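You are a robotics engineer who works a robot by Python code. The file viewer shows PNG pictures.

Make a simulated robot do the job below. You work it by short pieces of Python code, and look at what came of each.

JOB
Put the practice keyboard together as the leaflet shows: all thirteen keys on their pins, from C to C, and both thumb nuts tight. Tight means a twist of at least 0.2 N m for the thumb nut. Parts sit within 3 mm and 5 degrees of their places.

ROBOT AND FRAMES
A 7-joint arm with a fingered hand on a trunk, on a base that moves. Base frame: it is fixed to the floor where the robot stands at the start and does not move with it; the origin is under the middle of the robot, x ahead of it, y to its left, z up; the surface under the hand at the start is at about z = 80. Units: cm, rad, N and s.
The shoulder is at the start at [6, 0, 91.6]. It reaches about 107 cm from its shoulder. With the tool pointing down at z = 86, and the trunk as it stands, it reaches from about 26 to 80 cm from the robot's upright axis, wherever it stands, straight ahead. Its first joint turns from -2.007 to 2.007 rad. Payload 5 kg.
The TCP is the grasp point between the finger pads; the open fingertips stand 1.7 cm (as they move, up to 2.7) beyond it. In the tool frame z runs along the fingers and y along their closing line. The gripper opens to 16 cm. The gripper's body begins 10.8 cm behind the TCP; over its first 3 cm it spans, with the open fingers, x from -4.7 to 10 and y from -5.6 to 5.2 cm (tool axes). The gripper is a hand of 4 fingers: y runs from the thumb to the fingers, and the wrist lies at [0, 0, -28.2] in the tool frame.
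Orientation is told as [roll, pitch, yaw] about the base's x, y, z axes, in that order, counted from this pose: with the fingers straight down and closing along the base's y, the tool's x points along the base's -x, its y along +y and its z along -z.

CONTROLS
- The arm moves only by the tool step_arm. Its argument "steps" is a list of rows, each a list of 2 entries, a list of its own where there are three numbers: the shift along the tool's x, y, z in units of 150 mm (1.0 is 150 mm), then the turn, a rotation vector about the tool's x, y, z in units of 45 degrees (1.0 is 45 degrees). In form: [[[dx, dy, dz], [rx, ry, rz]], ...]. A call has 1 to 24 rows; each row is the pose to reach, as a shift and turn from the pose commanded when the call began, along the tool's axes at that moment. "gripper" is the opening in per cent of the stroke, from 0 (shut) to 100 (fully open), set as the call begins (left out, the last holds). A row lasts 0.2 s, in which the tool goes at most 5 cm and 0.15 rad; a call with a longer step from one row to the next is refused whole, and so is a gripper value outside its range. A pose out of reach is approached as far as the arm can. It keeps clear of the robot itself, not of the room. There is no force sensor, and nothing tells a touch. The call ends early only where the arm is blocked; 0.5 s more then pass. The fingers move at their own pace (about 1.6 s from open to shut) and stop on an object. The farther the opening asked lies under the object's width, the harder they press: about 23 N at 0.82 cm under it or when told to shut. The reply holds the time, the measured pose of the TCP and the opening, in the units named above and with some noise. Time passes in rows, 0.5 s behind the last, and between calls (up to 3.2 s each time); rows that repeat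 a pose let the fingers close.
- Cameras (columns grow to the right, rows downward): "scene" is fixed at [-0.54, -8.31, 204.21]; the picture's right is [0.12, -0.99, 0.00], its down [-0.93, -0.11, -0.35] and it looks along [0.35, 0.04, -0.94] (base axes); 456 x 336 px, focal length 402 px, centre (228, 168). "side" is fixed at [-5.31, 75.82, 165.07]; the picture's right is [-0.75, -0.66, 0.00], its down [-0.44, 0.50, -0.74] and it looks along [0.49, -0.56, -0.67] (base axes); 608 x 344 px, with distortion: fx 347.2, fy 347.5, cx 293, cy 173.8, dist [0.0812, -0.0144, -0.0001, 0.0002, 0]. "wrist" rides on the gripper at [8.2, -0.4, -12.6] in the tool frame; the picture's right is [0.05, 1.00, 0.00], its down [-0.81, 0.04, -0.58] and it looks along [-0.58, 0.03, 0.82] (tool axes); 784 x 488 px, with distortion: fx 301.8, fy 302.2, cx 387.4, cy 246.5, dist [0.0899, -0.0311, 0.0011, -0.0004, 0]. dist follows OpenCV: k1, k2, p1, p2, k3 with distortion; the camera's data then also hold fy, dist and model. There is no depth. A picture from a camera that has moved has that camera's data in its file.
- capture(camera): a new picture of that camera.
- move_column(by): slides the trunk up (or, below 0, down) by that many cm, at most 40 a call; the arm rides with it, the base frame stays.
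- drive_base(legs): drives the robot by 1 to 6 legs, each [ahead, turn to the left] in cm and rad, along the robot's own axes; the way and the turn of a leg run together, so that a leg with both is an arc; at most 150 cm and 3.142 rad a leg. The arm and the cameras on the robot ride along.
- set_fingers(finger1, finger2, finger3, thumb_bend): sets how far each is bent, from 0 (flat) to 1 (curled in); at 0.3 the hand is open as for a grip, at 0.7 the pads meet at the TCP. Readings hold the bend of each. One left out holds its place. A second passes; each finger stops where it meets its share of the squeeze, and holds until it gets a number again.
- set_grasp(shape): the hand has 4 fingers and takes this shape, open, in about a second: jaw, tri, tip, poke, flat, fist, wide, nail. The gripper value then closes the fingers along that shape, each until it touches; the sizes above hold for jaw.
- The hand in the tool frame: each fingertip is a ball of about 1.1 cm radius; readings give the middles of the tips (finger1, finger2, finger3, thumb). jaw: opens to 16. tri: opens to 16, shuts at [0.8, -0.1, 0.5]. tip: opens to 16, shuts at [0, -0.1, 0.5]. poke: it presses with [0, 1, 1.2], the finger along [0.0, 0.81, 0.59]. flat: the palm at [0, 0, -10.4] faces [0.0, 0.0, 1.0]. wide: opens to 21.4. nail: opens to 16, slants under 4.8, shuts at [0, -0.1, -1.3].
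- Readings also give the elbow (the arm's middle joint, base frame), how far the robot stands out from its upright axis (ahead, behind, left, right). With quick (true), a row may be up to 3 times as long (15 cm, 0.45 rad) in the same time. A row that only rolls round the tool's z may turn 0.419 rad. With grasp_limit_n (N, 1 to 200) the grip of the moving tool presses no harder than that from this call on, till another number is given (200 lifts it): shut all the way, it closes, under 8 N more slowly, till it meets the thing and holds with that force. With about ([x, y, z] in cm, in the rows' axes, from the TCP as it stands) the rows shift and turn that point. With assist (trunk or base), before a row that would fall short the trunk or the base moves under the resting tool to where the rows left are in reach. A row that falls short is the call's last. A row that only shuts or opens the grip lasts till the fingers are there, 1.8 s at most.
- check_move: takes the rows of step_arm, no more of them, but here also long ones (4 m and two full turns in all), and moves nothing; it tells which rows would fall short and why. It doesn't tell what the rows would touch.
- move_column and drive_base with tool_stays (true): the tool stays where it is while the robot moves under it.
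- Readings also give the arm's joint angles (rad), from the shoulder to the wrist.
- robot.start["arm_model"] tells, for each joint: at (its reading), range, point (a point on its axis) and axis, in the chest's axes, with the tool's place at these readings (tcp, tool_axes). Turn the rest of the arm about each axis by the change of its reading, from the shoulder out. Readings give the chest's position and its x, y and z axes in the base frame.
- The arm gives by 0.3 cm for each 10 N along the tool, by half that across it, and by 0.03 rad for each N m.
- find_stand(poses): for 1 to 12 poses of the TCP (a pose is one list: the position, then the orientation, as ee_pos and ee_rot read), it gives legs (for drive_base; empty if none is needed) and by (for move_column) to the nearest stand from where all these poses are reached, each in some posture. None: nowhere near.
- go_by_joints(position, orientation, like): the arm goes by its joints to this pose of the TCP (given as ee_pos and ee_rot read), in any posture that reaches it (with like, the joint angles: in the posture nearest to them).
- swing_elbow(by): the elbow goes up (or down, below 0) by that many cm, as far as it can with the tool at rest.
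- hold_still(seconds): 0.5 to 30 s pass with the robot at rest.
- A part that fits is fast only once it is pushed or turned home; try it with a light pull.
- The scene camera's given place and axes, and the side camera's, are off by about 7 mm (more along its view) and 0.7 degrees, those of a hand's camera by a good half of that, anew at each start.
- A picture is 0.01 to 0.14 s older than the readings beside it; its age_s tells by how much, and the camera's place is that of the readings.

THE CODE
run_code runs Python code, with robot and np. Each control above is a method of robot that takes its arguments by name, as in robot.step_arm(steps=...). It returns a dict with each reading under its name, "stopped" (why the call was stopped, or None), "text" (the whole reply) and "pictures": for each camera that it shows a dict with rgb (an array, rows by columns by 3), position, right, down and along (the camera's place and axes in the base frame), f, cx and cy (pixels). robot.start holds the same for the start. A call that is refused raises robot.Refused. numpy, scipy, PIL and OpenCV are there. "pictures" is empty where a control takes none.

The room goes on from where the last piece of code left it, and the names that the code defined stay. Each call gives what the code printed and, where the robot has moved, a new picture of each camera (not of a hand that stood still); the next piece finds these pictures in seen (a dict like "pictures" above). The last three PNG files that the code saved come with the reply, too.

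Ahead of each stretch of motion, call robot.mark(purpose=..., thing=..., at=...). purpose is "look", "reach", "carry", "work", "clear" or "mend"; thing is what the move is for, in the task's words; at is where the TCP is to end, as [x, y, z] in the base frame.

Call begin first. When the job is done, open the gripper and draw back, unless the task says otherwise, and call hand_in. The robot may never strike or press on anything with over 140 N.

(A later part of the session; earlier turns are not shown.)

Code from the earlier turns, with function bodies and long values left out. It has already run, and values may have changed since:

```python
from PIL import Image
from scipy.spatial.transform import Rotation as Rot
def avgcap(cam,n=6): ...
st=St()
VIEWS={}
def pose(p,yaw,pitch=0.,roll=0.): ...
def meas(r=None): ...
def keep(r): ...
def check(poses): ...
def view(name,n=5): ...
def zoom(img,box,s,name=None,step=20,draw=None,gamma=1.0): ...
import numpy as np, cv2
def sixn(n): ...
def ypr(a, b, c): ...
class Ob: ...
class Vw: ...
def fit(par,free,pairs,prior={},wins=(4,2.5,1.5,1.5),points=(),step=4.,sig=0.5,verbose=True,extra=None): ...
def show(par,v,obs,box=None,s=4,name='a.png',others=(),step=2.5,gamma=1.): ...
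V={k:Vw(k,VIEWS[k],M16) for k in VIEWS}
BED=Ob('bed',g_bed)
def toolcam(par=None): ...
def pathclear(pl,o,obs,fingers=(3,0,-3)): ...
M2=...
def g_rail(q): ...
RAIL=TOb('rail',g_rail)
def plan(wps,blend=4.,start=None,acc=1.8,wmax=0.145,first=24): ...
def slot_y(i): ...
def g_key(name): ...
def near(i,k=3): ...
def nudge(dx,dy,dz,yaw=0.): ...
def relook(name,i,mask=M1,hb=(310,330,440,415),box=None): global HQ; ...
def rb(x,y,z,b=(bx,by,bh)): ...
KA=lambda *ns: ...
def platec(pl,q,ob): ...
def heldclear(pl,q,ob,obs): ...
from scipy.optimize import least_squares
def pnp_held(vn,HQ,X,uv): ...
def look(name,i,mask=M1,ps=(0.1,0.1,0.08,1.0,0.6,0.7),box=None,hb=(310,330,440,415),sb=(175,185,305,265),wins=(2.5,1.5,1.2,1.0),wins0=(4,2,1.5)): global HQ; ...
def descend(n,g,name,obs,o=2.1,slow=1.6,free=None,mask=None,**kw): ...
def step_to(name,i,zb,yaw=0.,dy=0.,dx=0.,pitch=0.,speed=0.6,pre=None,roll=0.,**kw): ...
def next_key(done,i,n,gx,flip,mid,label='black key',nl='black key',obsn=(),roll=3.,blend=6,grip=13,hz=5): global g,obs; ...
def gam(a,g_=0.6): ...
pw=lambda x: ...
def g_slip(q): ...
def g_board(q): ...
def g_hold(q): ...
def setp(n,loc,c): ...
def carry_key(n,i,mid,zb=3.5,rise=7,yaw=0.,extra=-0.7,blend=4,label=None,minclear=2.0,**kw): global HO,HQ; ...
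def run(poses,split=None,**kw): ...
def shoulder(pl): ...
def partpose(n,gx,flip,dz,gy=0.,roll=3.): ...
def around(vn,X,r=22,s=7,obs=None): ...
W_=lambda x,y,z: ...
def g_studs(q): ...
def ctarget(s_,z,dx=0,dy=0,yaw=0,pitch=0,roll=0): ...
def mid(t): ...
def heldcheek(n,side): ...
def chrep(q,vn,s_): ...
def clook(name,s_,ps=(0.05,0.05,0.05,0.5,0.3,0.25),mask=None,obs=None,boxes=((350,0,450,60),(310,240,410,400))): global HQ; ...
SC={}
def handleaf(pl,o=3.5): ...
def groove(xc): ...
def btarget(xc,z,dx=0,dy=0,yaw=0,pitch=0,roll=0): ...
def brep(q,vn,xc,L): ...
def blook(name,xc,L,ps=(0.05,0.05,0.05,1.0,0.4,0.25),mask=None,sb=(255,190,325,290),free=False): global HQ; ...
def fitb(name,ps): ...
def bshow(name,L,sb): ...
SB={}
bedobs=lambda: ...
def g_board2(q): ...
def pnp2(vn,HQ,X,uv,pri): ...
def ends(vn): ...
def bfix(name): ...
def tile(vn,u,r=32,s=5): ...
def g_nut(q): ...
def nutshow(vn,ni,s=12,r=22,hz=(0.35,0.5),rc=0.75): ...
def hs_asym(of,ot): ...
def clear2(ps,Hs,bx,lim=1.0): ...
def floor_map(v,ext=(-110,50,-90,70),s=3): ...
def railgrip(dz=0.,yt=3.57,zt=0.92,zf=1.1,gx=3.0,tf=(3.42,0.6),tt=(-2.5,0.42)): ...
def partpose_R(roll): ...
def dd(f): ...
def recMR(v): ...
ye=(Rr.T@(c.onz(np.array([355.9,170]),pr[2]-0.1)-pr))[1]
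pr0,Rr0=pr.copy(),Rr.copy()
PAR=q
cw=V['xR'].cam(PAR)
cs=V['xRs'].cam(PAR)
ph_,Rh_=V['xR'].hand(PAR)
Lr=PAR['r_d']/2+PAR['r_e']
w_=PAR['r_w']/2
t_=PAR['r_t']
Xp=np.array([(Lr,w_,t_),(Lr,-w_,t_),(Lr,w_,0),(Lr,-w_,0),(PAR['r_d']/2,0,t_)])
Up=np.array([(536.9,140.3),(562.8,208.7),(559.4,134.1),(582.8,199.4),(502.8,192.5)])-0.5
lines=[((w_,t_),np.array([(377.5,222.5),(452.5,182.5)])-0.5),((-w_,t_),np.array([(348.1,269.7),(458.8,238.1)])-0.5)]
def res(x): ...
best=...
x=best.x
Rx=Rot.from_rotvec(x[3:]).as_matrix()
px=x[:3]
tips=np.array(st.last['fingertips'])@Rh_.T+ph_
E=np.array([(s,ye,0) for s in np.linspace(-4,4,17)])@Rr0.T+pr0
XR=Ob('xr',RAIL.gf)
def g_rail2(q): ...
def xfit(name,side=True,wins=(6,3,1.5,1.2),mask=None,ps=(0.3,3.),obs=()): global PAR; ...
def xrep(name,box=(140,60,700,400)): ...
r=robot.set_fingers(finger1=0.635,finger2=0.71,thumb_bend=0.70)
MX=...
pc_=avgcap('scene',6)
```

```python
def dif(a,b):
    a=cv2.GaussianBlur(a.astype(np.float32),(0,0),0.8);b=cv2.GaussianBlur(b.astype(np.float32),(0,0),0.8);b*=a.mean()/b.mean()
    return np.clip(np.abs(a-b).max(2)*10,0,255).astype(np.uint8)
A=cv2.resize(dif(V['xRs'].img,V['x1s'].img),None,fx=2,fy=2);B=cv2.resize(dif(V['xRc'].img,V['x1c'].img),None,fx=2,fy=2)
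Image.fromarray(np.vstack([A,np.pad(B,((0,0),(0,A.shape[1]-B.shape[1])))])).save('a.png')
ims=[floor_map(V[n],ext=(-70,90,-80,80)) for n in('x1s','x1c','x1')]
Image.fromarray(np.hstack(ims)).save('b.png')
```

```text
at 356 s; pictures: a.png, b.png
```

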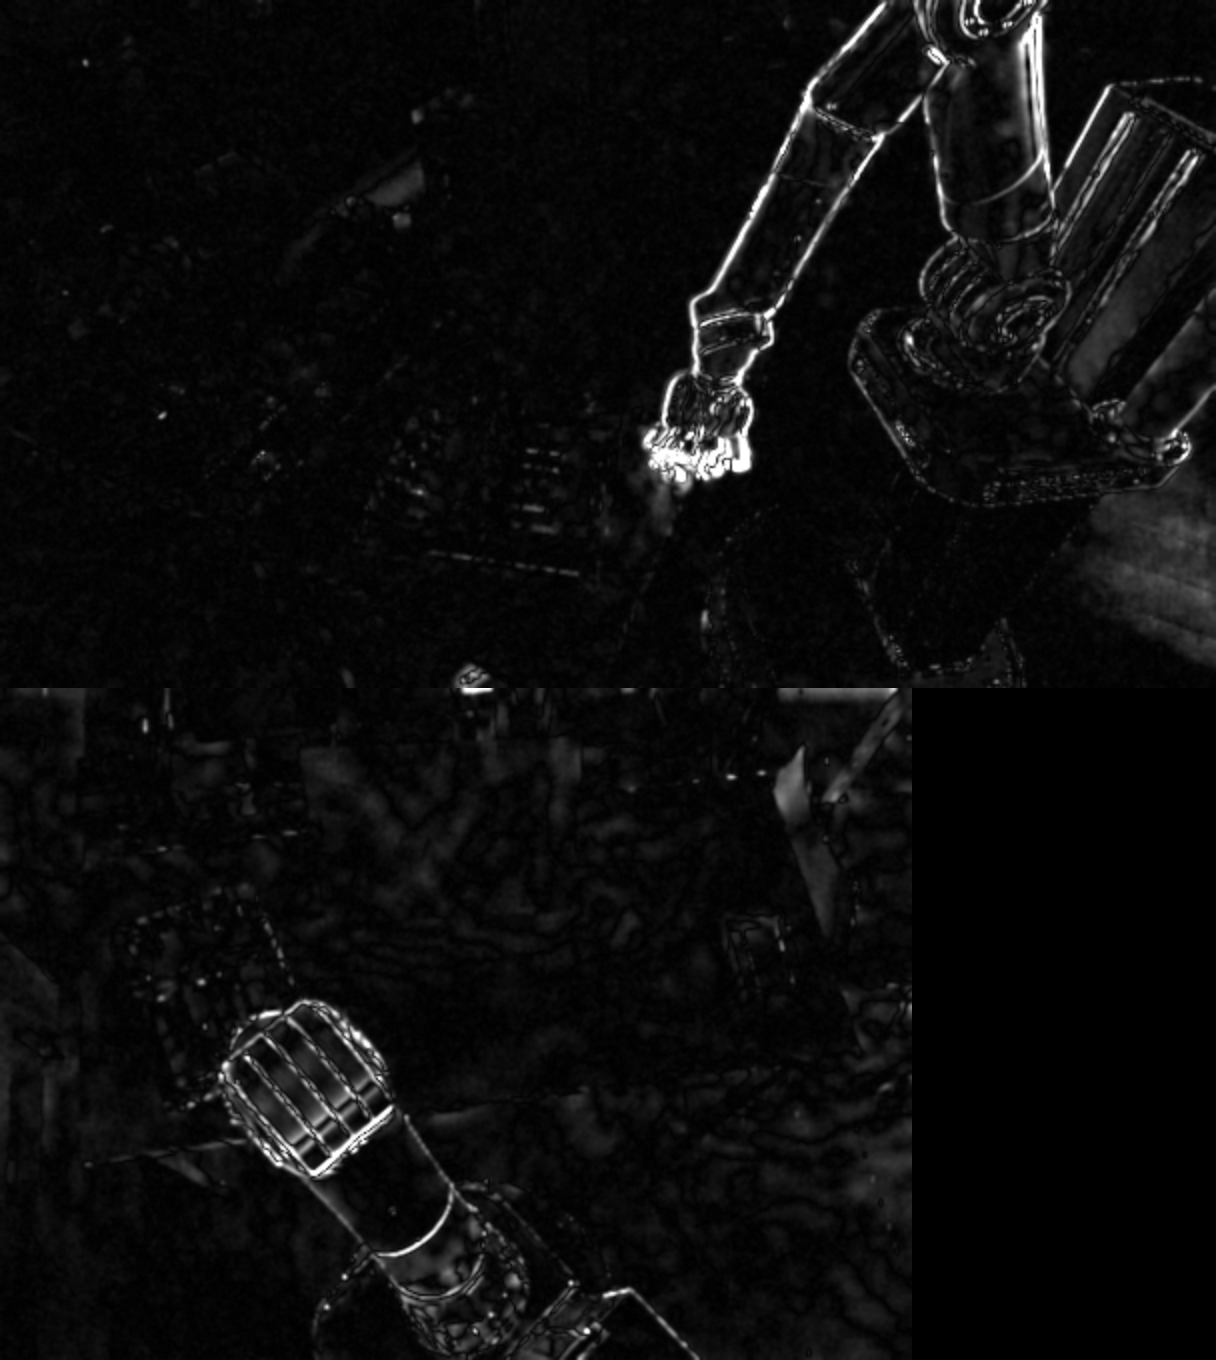

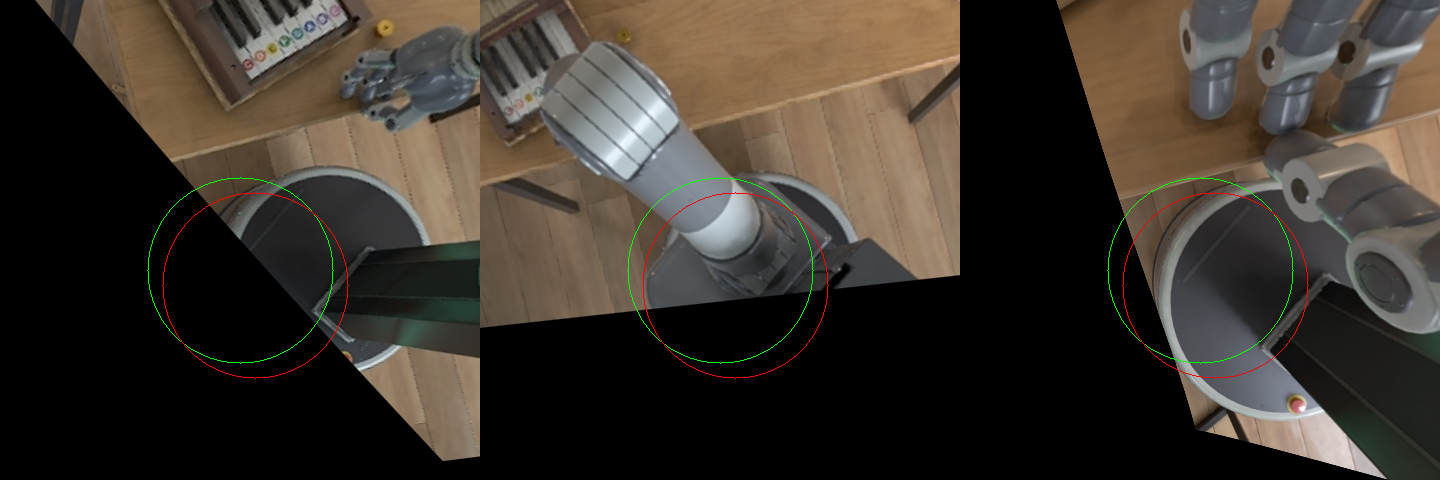

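```python
r1=np.hstack([zoom(gam(V[n].img,0.6),(205,314,265,344),9,None) for n in('xRs','x1s')])
r2=np.hstack([zoom(gam(V[n].img,0.6),(320,284,380,344),9,None) for n in('xRs','x1s')])
r3=np.hstack([zoom(gam(V[n].img,0.6),(240,0,375,110),4,None) for n in('xR','x1')])
Image.fromarray(np.vstack([r1,r2,r3])).save('a.png')
```

```text
at 356 s; pictures: a.png
```

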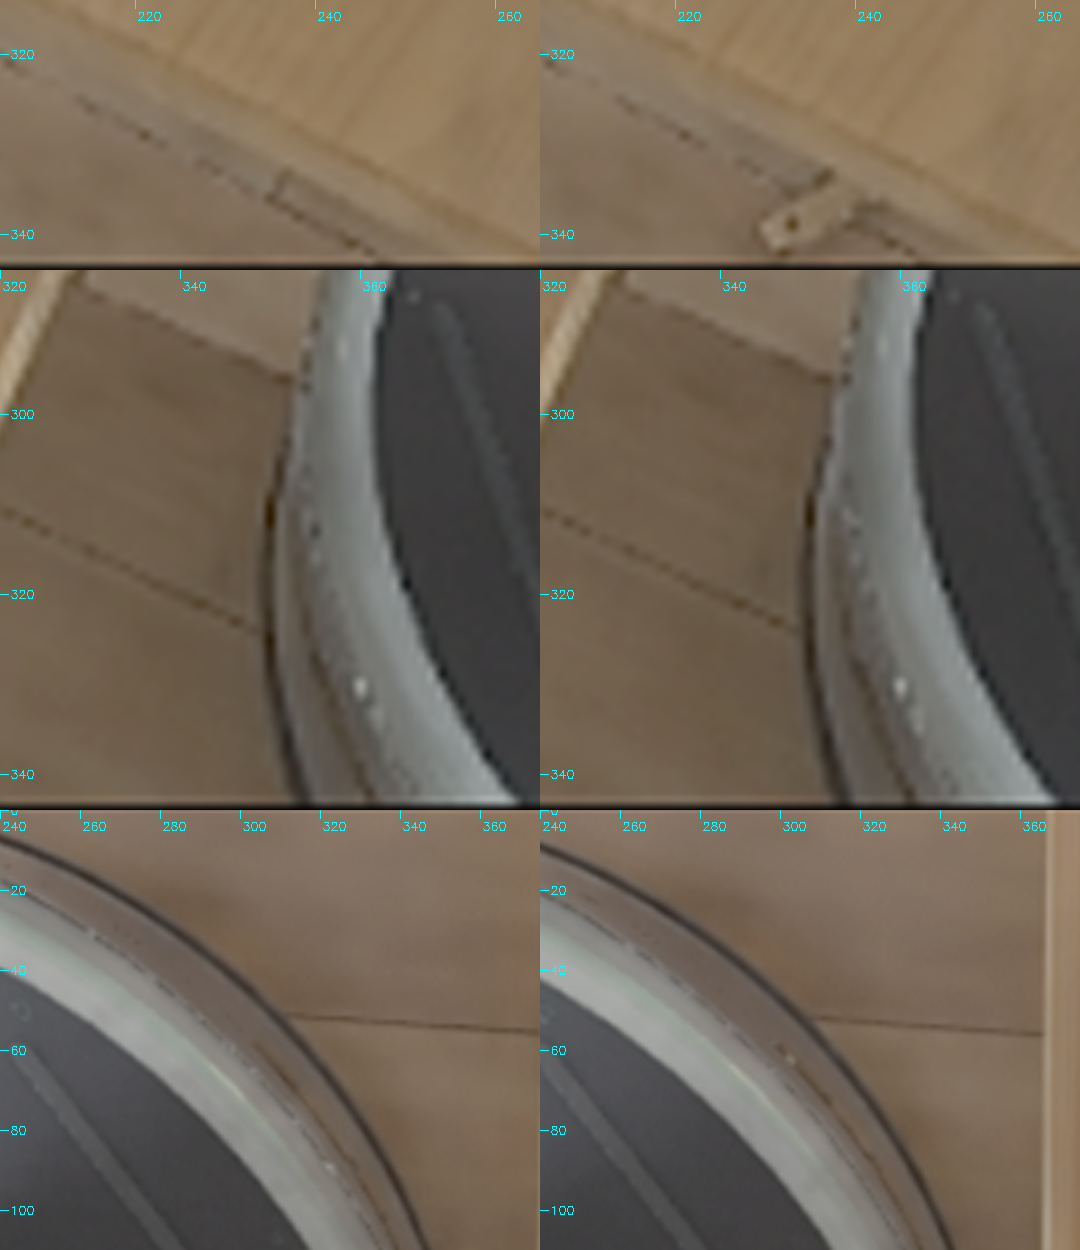

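```python
cs=V['x1s'].cam(PAR);cc=V['x1c'].cam(PAR)
for u in((232.4,338.3),(229.2,338.5),(231.5,341.5),(236.8,333.0),(239.5,336.3)): print(u,cs.onz(np.array(u),1.0).round(1))
print('table corners',[cc.onz(np.array(u),80).round(1) for u in((40,237),(429,181),(41,80),(385,43))])
print('leg feet',[cc.onz(np.array(u),0).round(1) for u in((121,259),(345,225))])
print('sofa',[(z,cc.onz(np.array(u),z).round(1)) for z in(0,45) for u in((18,330),(22,200),(28,172))])
zoom(gam(V['x1s'].img,0.7),(0,150,330,344),4,'a.png')
zoom(gam(V['x1c'].img,0.7),(0,0,230,336),3.5,'b.png')
Image.fromarray(gam(V['hcL2'].img,0.8).astype(np.uint8)).save('c.png')
```

```text
(232.4, 338.3) [60.9 41.7  1. ]
(229.2, 338.5) [61.9 42.7  1. ]
(231.5, 341.5) [60.2 42.9  1. ]
(236.8, 333.0) [61.1 38.9  1. ]
(239.5, 336.3) [59.1 39.1  1. ]
table corners [array([15.5, 51.4, 80. ]), array([ 47.1, -69.2,  80. ]), array([70.6, 66.4, 80. ]), array([100. , -56.4,  80. ])]
leg feet [array([20. , 47.3,  0. ]), array([ 49.4, -63.7,   0. ])]
sofa [(0, array([-17.7,  88.9,   0. ])), (0, array([ 44.3, 105.2,   0. ])), (0, array([ 59.9, 106.4,   0. ])), (45, array([-14. ,  67.3,  45. ])), (45, array([34.3, 80. , 45. ])), (45, array([46.4, 81. , 45. ]))]
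at 356 s; pictures: a.png, b.png, c.png
```

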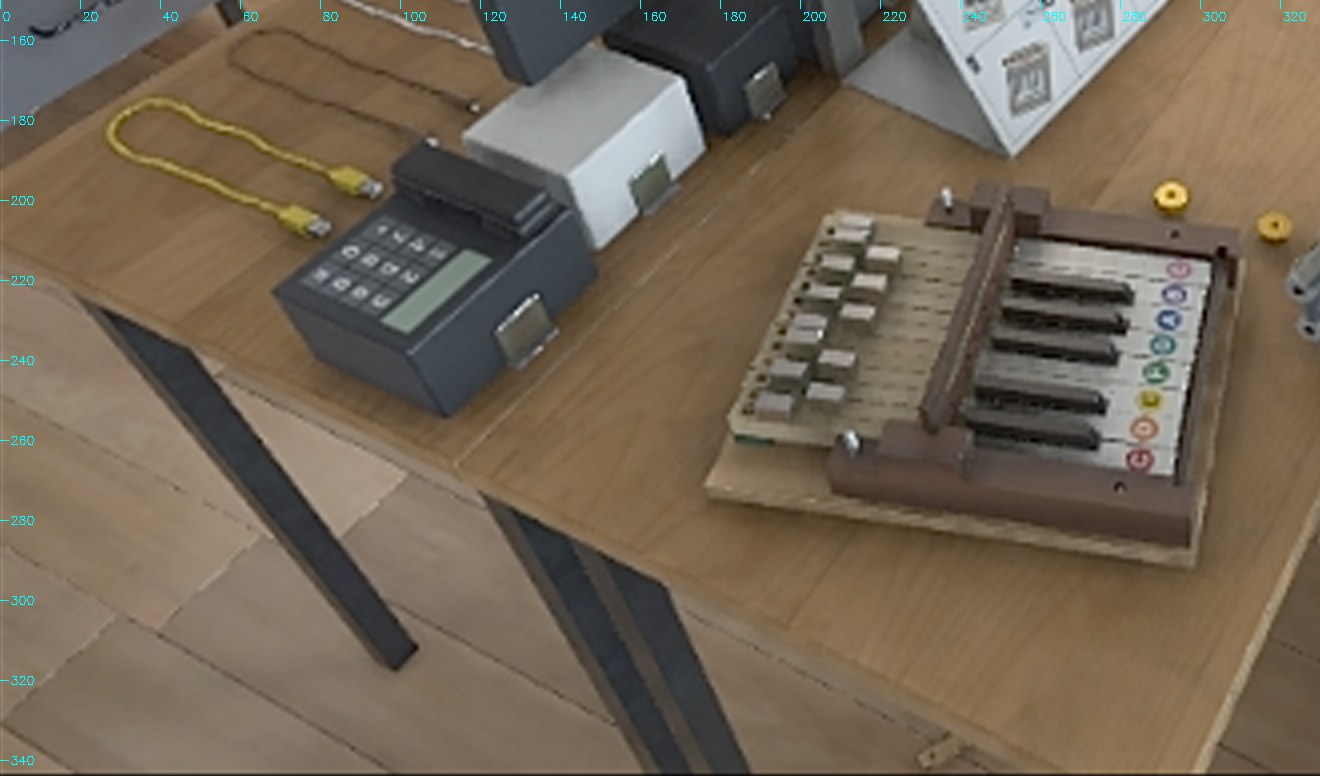

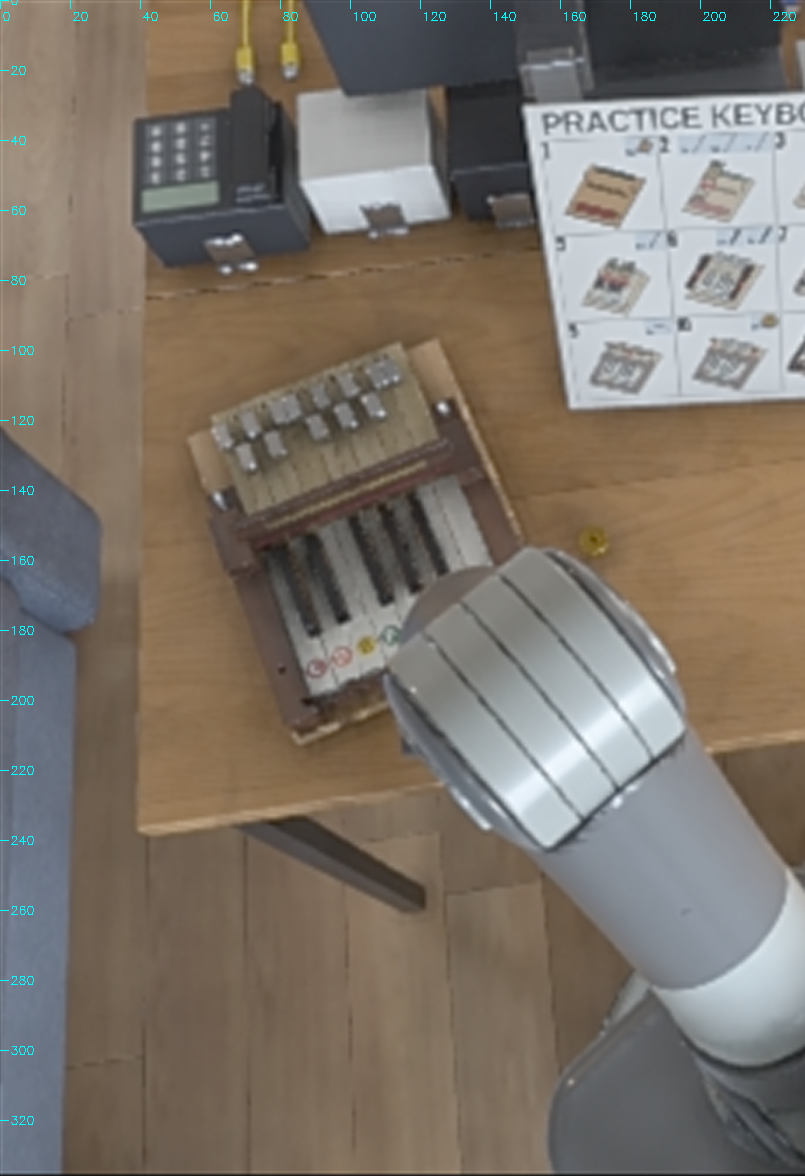

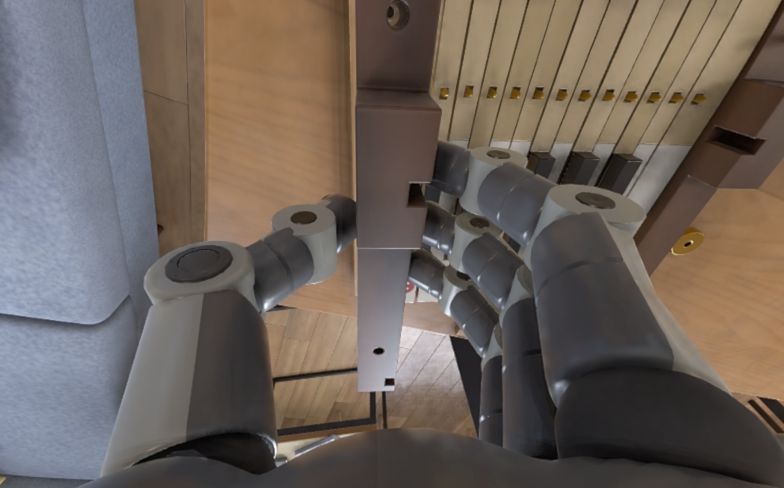

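```python
st.p,st.R=meas(st.last)
wps=[(st.p+[-0.5,1.5,4],st.R),pose([17,28,86.5],-75),pose([3.5,32,86.5],-75)]
pl=plan(wps,blend=4);r=check(pl);shoulder(pl);print(pathclear(pl,2,[BED,SB['slip']]+list(SC.values())))
if 'every row' in r['text']:
    robot.mark(purpose='mend',thing='stop rail',at=[58.,31.,2.])
    run(pl)
    r=robot.set_grasp(shape='nail');keep(r);print(r['text'][:500])
    view('n16',3);Image.fromarray(gam(VIEWS['n16']['rgb'],0.75).astype(np.uint8)).resize((1372,854),Image.BICUBIC).save('a.png')
```

```text
10 rows; check: every row is in reach
fingertips at the last pose, as now bent (base frame): [[5.1, 35.6, 85.9], [4.4, 32.3, 86.0], [4.4, 29.2, 86.4], [2.2, 31.7, 86.1]]
shoulder-wrist 32.1..40.9
{}
t 357.9 pos [3.48, 32.17, 86.52] rpy [  0.11  -0.11 -75.34] open 3.32 stop None | err [-0.02  0.17  0.02] [-0.08 -0.14 -0.34] q [-0.616, 0.36, 0.091, 2.239, -0.232, 0.634, 1.203]
time: 358.8
ee_pos: [3.49, 32.19, 86.51]
ee_rot: [0.0, -0.001, -1.315]
opening: 16.0
shape: nail
bend: [0.09, 0.31, 0.1, 0.32]
fingertips: [[3.02, 11.58, -0.68], [-0.06, 8.75, 0.71], [-3.0, 11.59, -0.76], [0.02, -8.53, 0.76]]
joint angles: [-0.613, 0.36, 0.094, 2.241, -0.229, 0.632, 1.197]
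elbow: [4.42, 8.13, 146.22]
trunk travel left (down, up): [-72.3, 26.7]
robot x, y, heading: [-1.05, -13.28, 0.857]
stands out: [50.5, 30.2, 36.0, 34.5]
chest position: [-1.2, -13.44, 111.48]
chest axes: [[0.6
at 359 s; pictures: scene, wrist, side, a.png
```

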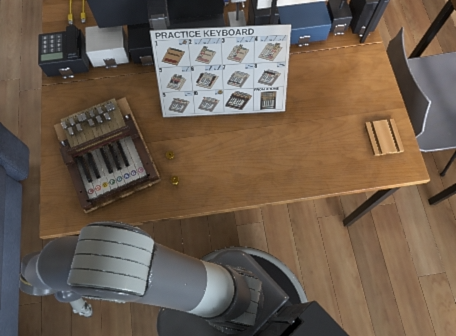

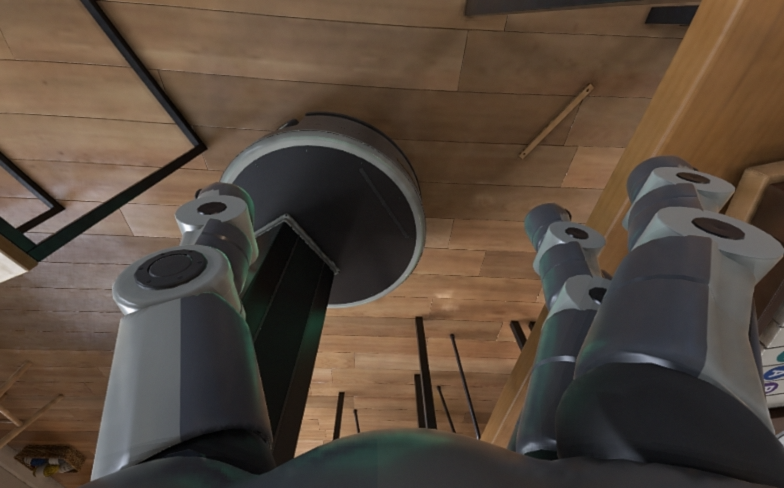

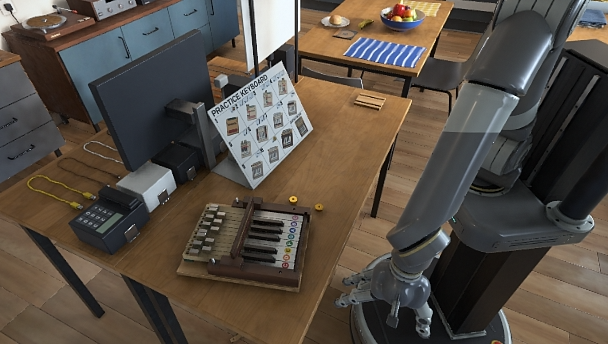

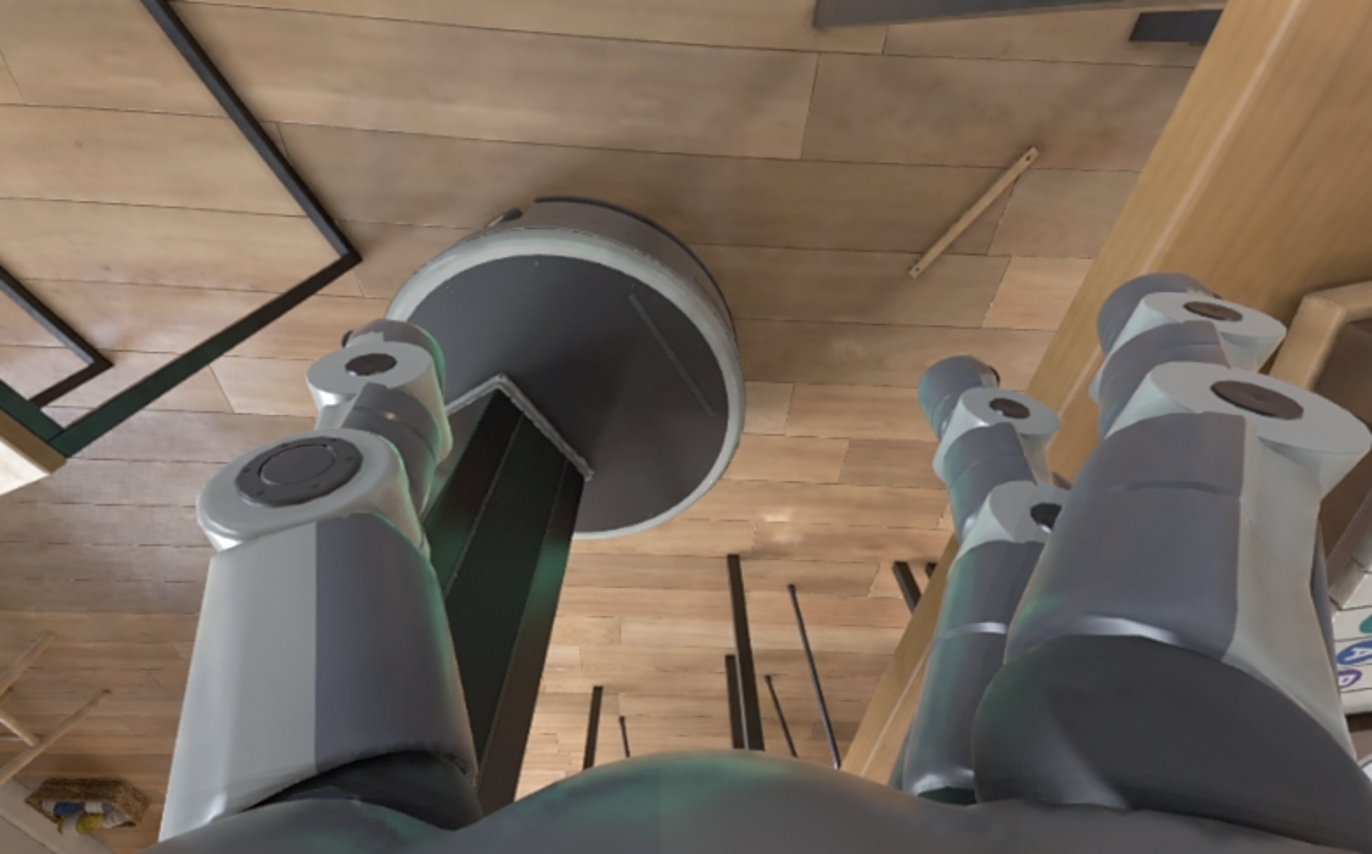

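```python
V['n16']=Vw('n16',VIEWS['n16'],None);c=V['n16'].cam(PAR)
A=c.onz(np.array([587.0,89.9]),1.0);B=c.onz(np.array([523.0,153.9]),1.0);print(A.round(1),B.round(1),np.linalg.norm(A-B))
for nm,u in(('leg1',(465,15)),('leg1b',(466,0)),('leg2',(646,23)),('sled',(206,148))): print(nm,c.onz(np.array(u,float),0).round(1))
# table's lower edge, assuming it is straight below the top edge
for u in((695,20),(640,120),(600,205)):
    P0=c.p;d=c.onz(np.array(u,float),0)-P0;n=Rr0[:,1];s=(ye-(P0-pr0)@n)/(d@n);print('lower edge z',(P0+s*d).round(1))
# top of the furniture behind: above the sled corner
F=c.onz(np.array([206.,148]),0);zs=np.arange(20,100.);uv_=c.proj(np.c_[np.full(80,F[0]),np.full(80,F[1]),zs]);print('back furniture top',zs[np.argmin(np.linalg.norm(uv_-[37,261],axis=1))])
zoom(gam(V['n16'].img,0.7),(480,0,784,220),4,'a.png')
print(robot.start['arm_model'])
```

```text
[60.2 41.9  1. ] [53.6 21.   1. ] 21.91207277619872
leg1 [19.9 46.9  0. ]
leg1b [18.8 49.5  0. ]
leg2 [64.6 58.8  0. ]
sled [-43.5  -9.    0. ]
lower edge z [17.4 44.7 77.6]
lower edge z [18.8 39.6 77.4]
lower edge z [20.3 33.8 77.9]
back furniture top 57.0
{'at': [0.63617, 0.16476, -0.04189, 1.43745, -0.58608, 1.86663, -2.84244], 'range': [[-1.95477, 1.95477], [-0.31416, 2.70526], [-2.56563, 2.56563], [0.03491, 2.56563], [-2.86234, 2.86234], [-2.86234, 2.86234], [-3.00197, 3.00197]], 'point': [[6.0, 0.0, -9.99], [6.0, 0.0, 0.01], [7.53, -1.13, 11.46], [14.14, -6.21, 37.52], [24.04, -14.15, 41.08], [44.86, -30.91, 40.24], [44.86, -30.91, 33.24]], 'axis': [[0.0, 0.0, -1.0], [0.5941, 0.8044, 0.0], [0.1319, -0.0974, 0.9865], [0.6269, 0.7791, -0.0069], [0.7786, -0.6267, -0.0313], [0.8279, 0.2554, -0.4994], [0.0008, 0.0005, -1.0]], 'slides': [False, False, False, False, False, False, False], 'tcp': [44.88,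 -30.89, 12.07], 'tool_axes': [[-1.0, 0.0001, -0.0008], [0.0001, 1.0, 0.0005], [0.0008, 0.0005, -1.0]]}
at 359 s; pictures: a.png
```

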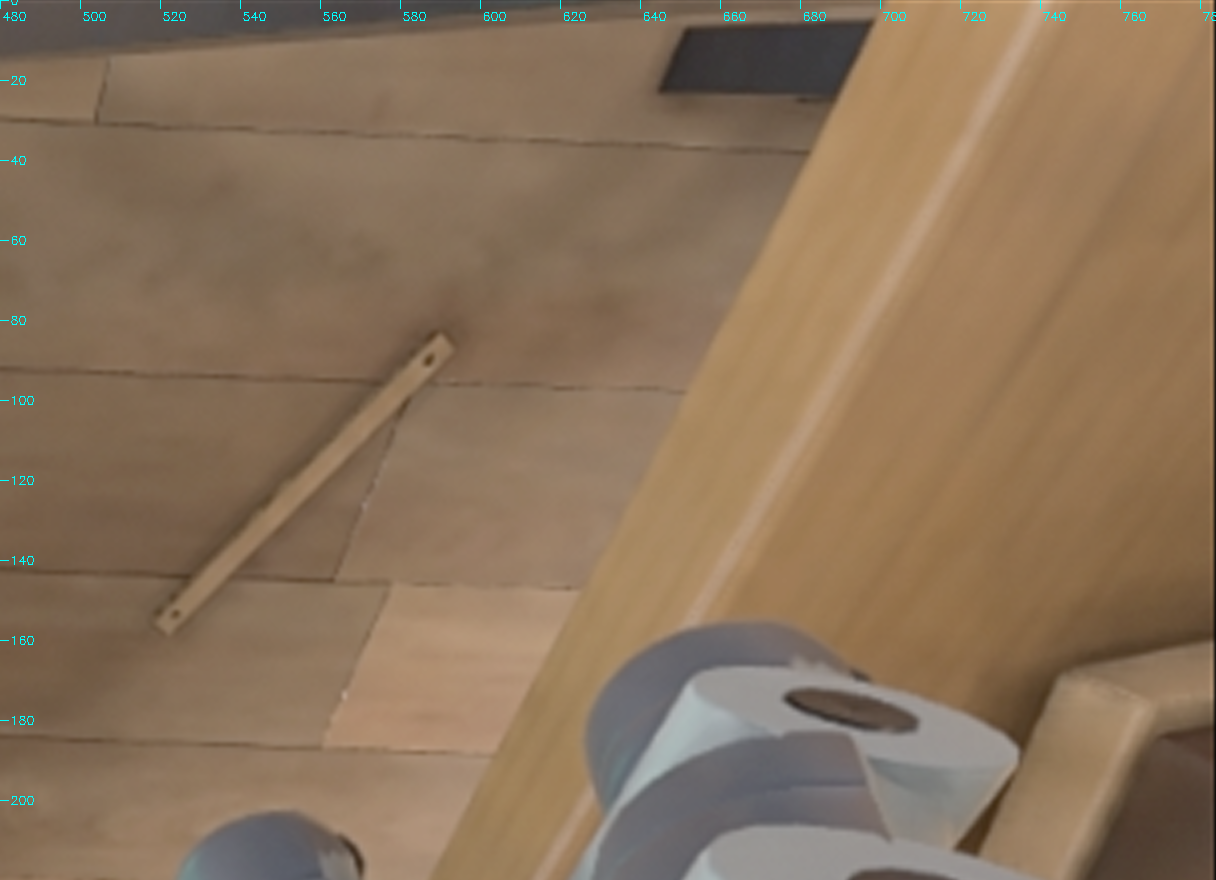

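```python
def elbowclear(pl,shz=None):
    bx,by,bh=st.last['robot x, y, heading'];sh=np.array([bx+6*np.cos(bh),by+6*np.sin(bh),shz or st.last['chest position'][2]]);out=[]
    for p,R in pl:
        w=p+R@[0,0,-28.2];d=w-sh;D=np.linalg.norm(d);e=d/D;a=(38.9**2-39.5**2+D*D)/(2*D);h=np.sqrt(max(38.9**2-a*a,0));up=np.array([0,0,1.])-e*e[2];up/=np.linalg.norm(up);el=sh+a*e+h*up
        t=Rr0.T@(el-pr0);out.append((min(np.hypot(max(t[1]-ye,0),max(77.6-el[2],0)),np.hypot(max(t[1]-ye+4,0),max(72-el[2],0))),np.hypot(*(p[:2]-[21,48.5])),np.hypot(p[0]-bx,p[1]-by)))
    out=np.array(out);print('elbow centre to table',out[:,0].min().round(1),'TCP to leg',out[:,1].min().round(1),'TCP to base axis',out[:,2].min().round(1))
test=plan([pose([17,29,8],-85),pose([33,32,7],-100),pose([57.8,34.3,7],-107.5)],start=pose([3.5,32,14.5],-75),blend=6);elbowclear(test,39.4)
for by in(-36,-36):
    r=robot.move_column(by=by);keep(r);print(r['stopped'],r['ee_pos'],r['chest position'],r['elbow'],r['stands out'])
    if r['stopped']: break
st.p,st.R=meas(st.last)
```

```text
elbow centre to table 10.0 TCP to leg 18.4 TCP to base axis 45.2
None [3.39, 32.05, 50.6] [-1.13, -13.45, 75.51] [4.7, 8.6, 110.57] [51.2, 30.2, 36.0, 34.5]
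None [3.49, 32.08, 14.53] [-1.1, -13.34, 39.68] [4.08, 8.34, 74.64] [51.2, 30.2, 36.0, 34.5]
at 368 s; pictures: scene, wrist, side
```

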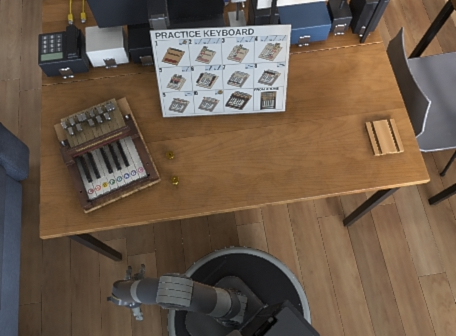

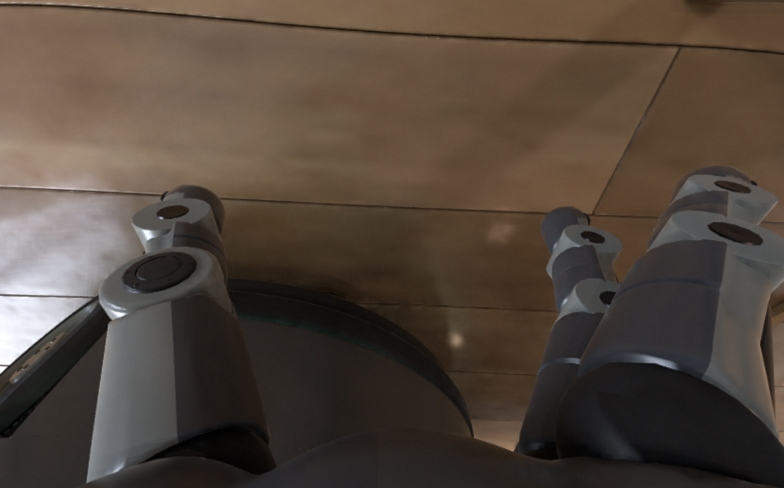

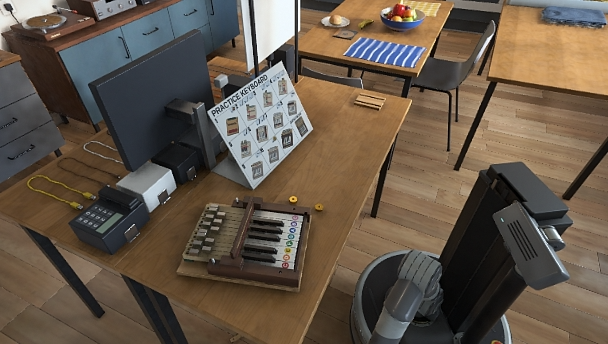

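```python
wps=[pose([17,29,8.5],-85),pose([33,32,7],-100),pose([56.9,31.45,6.5],-107.5)]
pl=plan(wps,blend=6);r=check(pl);elbowclear(pl);shoulder(pl)
if 'every row' in r['text']:
    run(pl,gripper=18);print(st.last['fingertips'],st.last['elbow'],st.last['bend'])
    view('fR',4);Image.fromarray(gam(VIEWS['fR']['rgb'],0.7).astype(np.uint8)).crop((100,60,700,440)).resize((1500,950),Image.BICUBIC).save('a.png')
```

```text
15 rows; check: every row is in reach
fingertips at the last pose, as now bent (base frame): [[69.6, 30.9, 7.9], [65.5, 29.0, 5.8], [67.9, 25.2, 7.8], [48.0, 34.5, 6.0]]
elbow centre to table 9.7 TCP to leg 18.5 TCP to base axis 45.3
shoulder-wrist 39.9..67.5
t 372.3 pos [56.85, 31.84, 6.33] rpy [ 6.0000e-02  0.0000e+00 -1.0726e+02] open 2.98 stop None | err [-0.05  0.39 -0.17] [-0.02 -0.05  0.24] q [0.187, 1.007, -0.044, 1.258, -0.227, 1.025, 0.644]
[[2.99, 12.47, -1.43], [-0.02, 2.52, -1.23], [-3.01, 12.41, -1.4], [0.0, -2.65, -1.43]] [30.23, 12.88, 56.64] [0.01, 0.68, 0.01, 0.54]
at 372 s; pictures: scene, wrist, side, a.png
```

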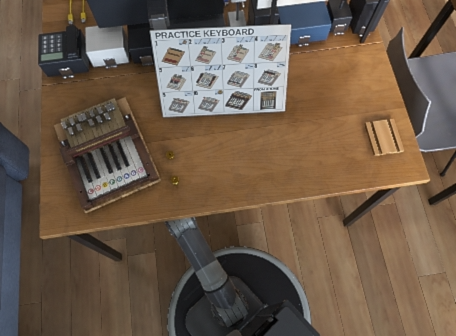

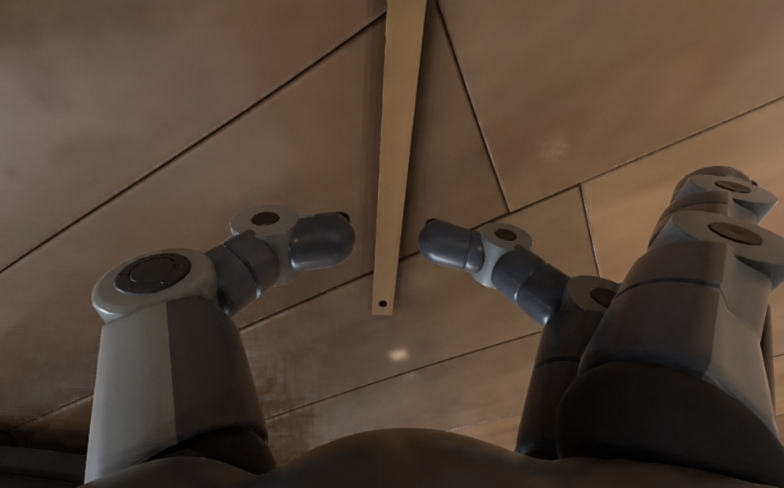

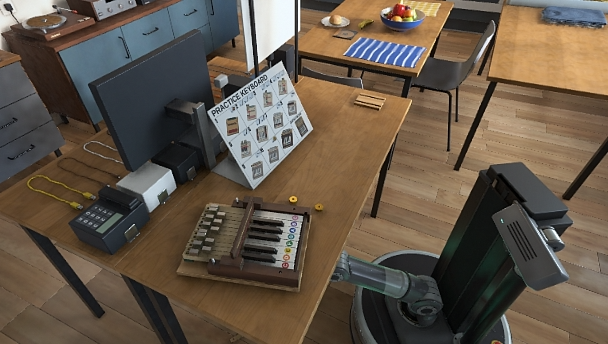

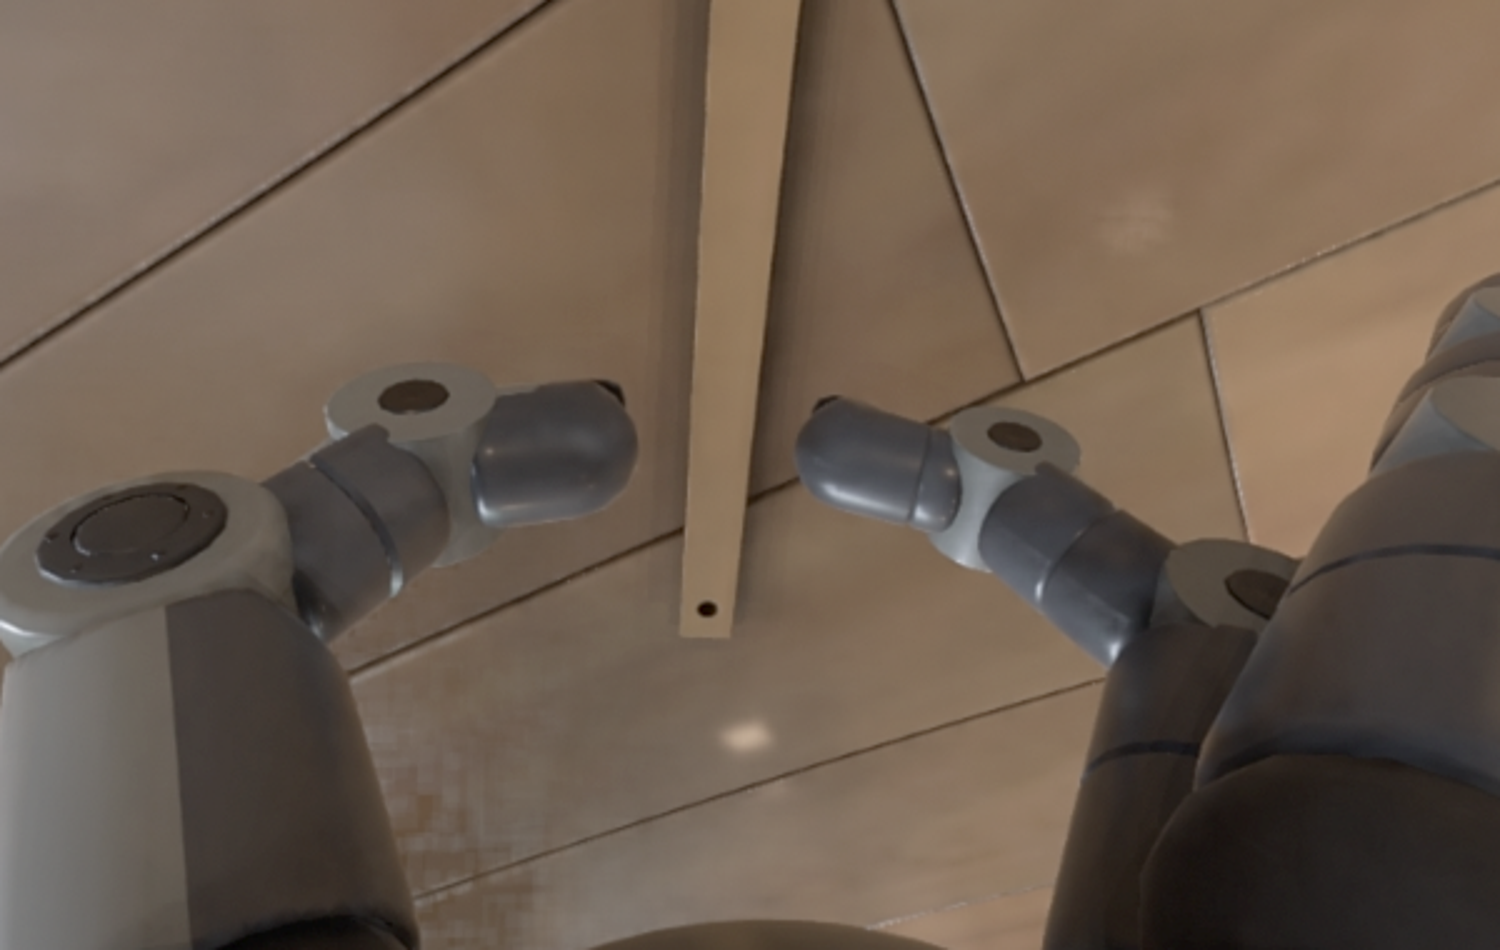

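```python
V['fR']=Vw('fR',VIEWS['fR'],None);tc=toolcam()
def onx(u,x):
    d=tc.onz(np.array(u,float),5.)-tc.p;return (tc.p+d*(x-tc.p[0])/d[0]).round(2)
for nm,u,xs in(('thumb IP',(264.7,217.9),(1.1,1.3)),('finger DIP',(505.1,234.3),(0.9,1.1)),('thumb nail',(348.5,215),(0,0.4)),('finger nail',(425.5,220.5),(0,0.4))): print(nm,[onx(u,x).tolist() for x in xs])
a=zoom(gam(V['fR'].img,0.55),(280,190,500,290),6,None);b=zoom(gam(V['pS'].img,0.55),(280,130,500,290),6,None)
c_=V['fR'].cam(PAR)
Image.fromarray(np.vstack([a,b])).save('a.png')
print('jaw thumb IP',onx((309.5,216.5),1.2),'DIP2',onx((474,221.5),1.0))
```

```text
thumb IP [[1.1, -5.11, -1.65], [1.3, -4.97, -1.98]]
finger DIP [[0.9, 5.08, -1.73], [1.1, 4.92, -2.05]]
thumb nail [[0.0, -1.93, 0.85], [0.4, -1.85, 0.16]]
finger nail [[0.0, 2.02, 0.68], [0.4, 1.9, -0.01]]
jaw thumb IP [ 1.2  -3.31 -1.52] DIP2 [ 1.    3.91 -0.93]
at 372 s; pictures: a.png
```

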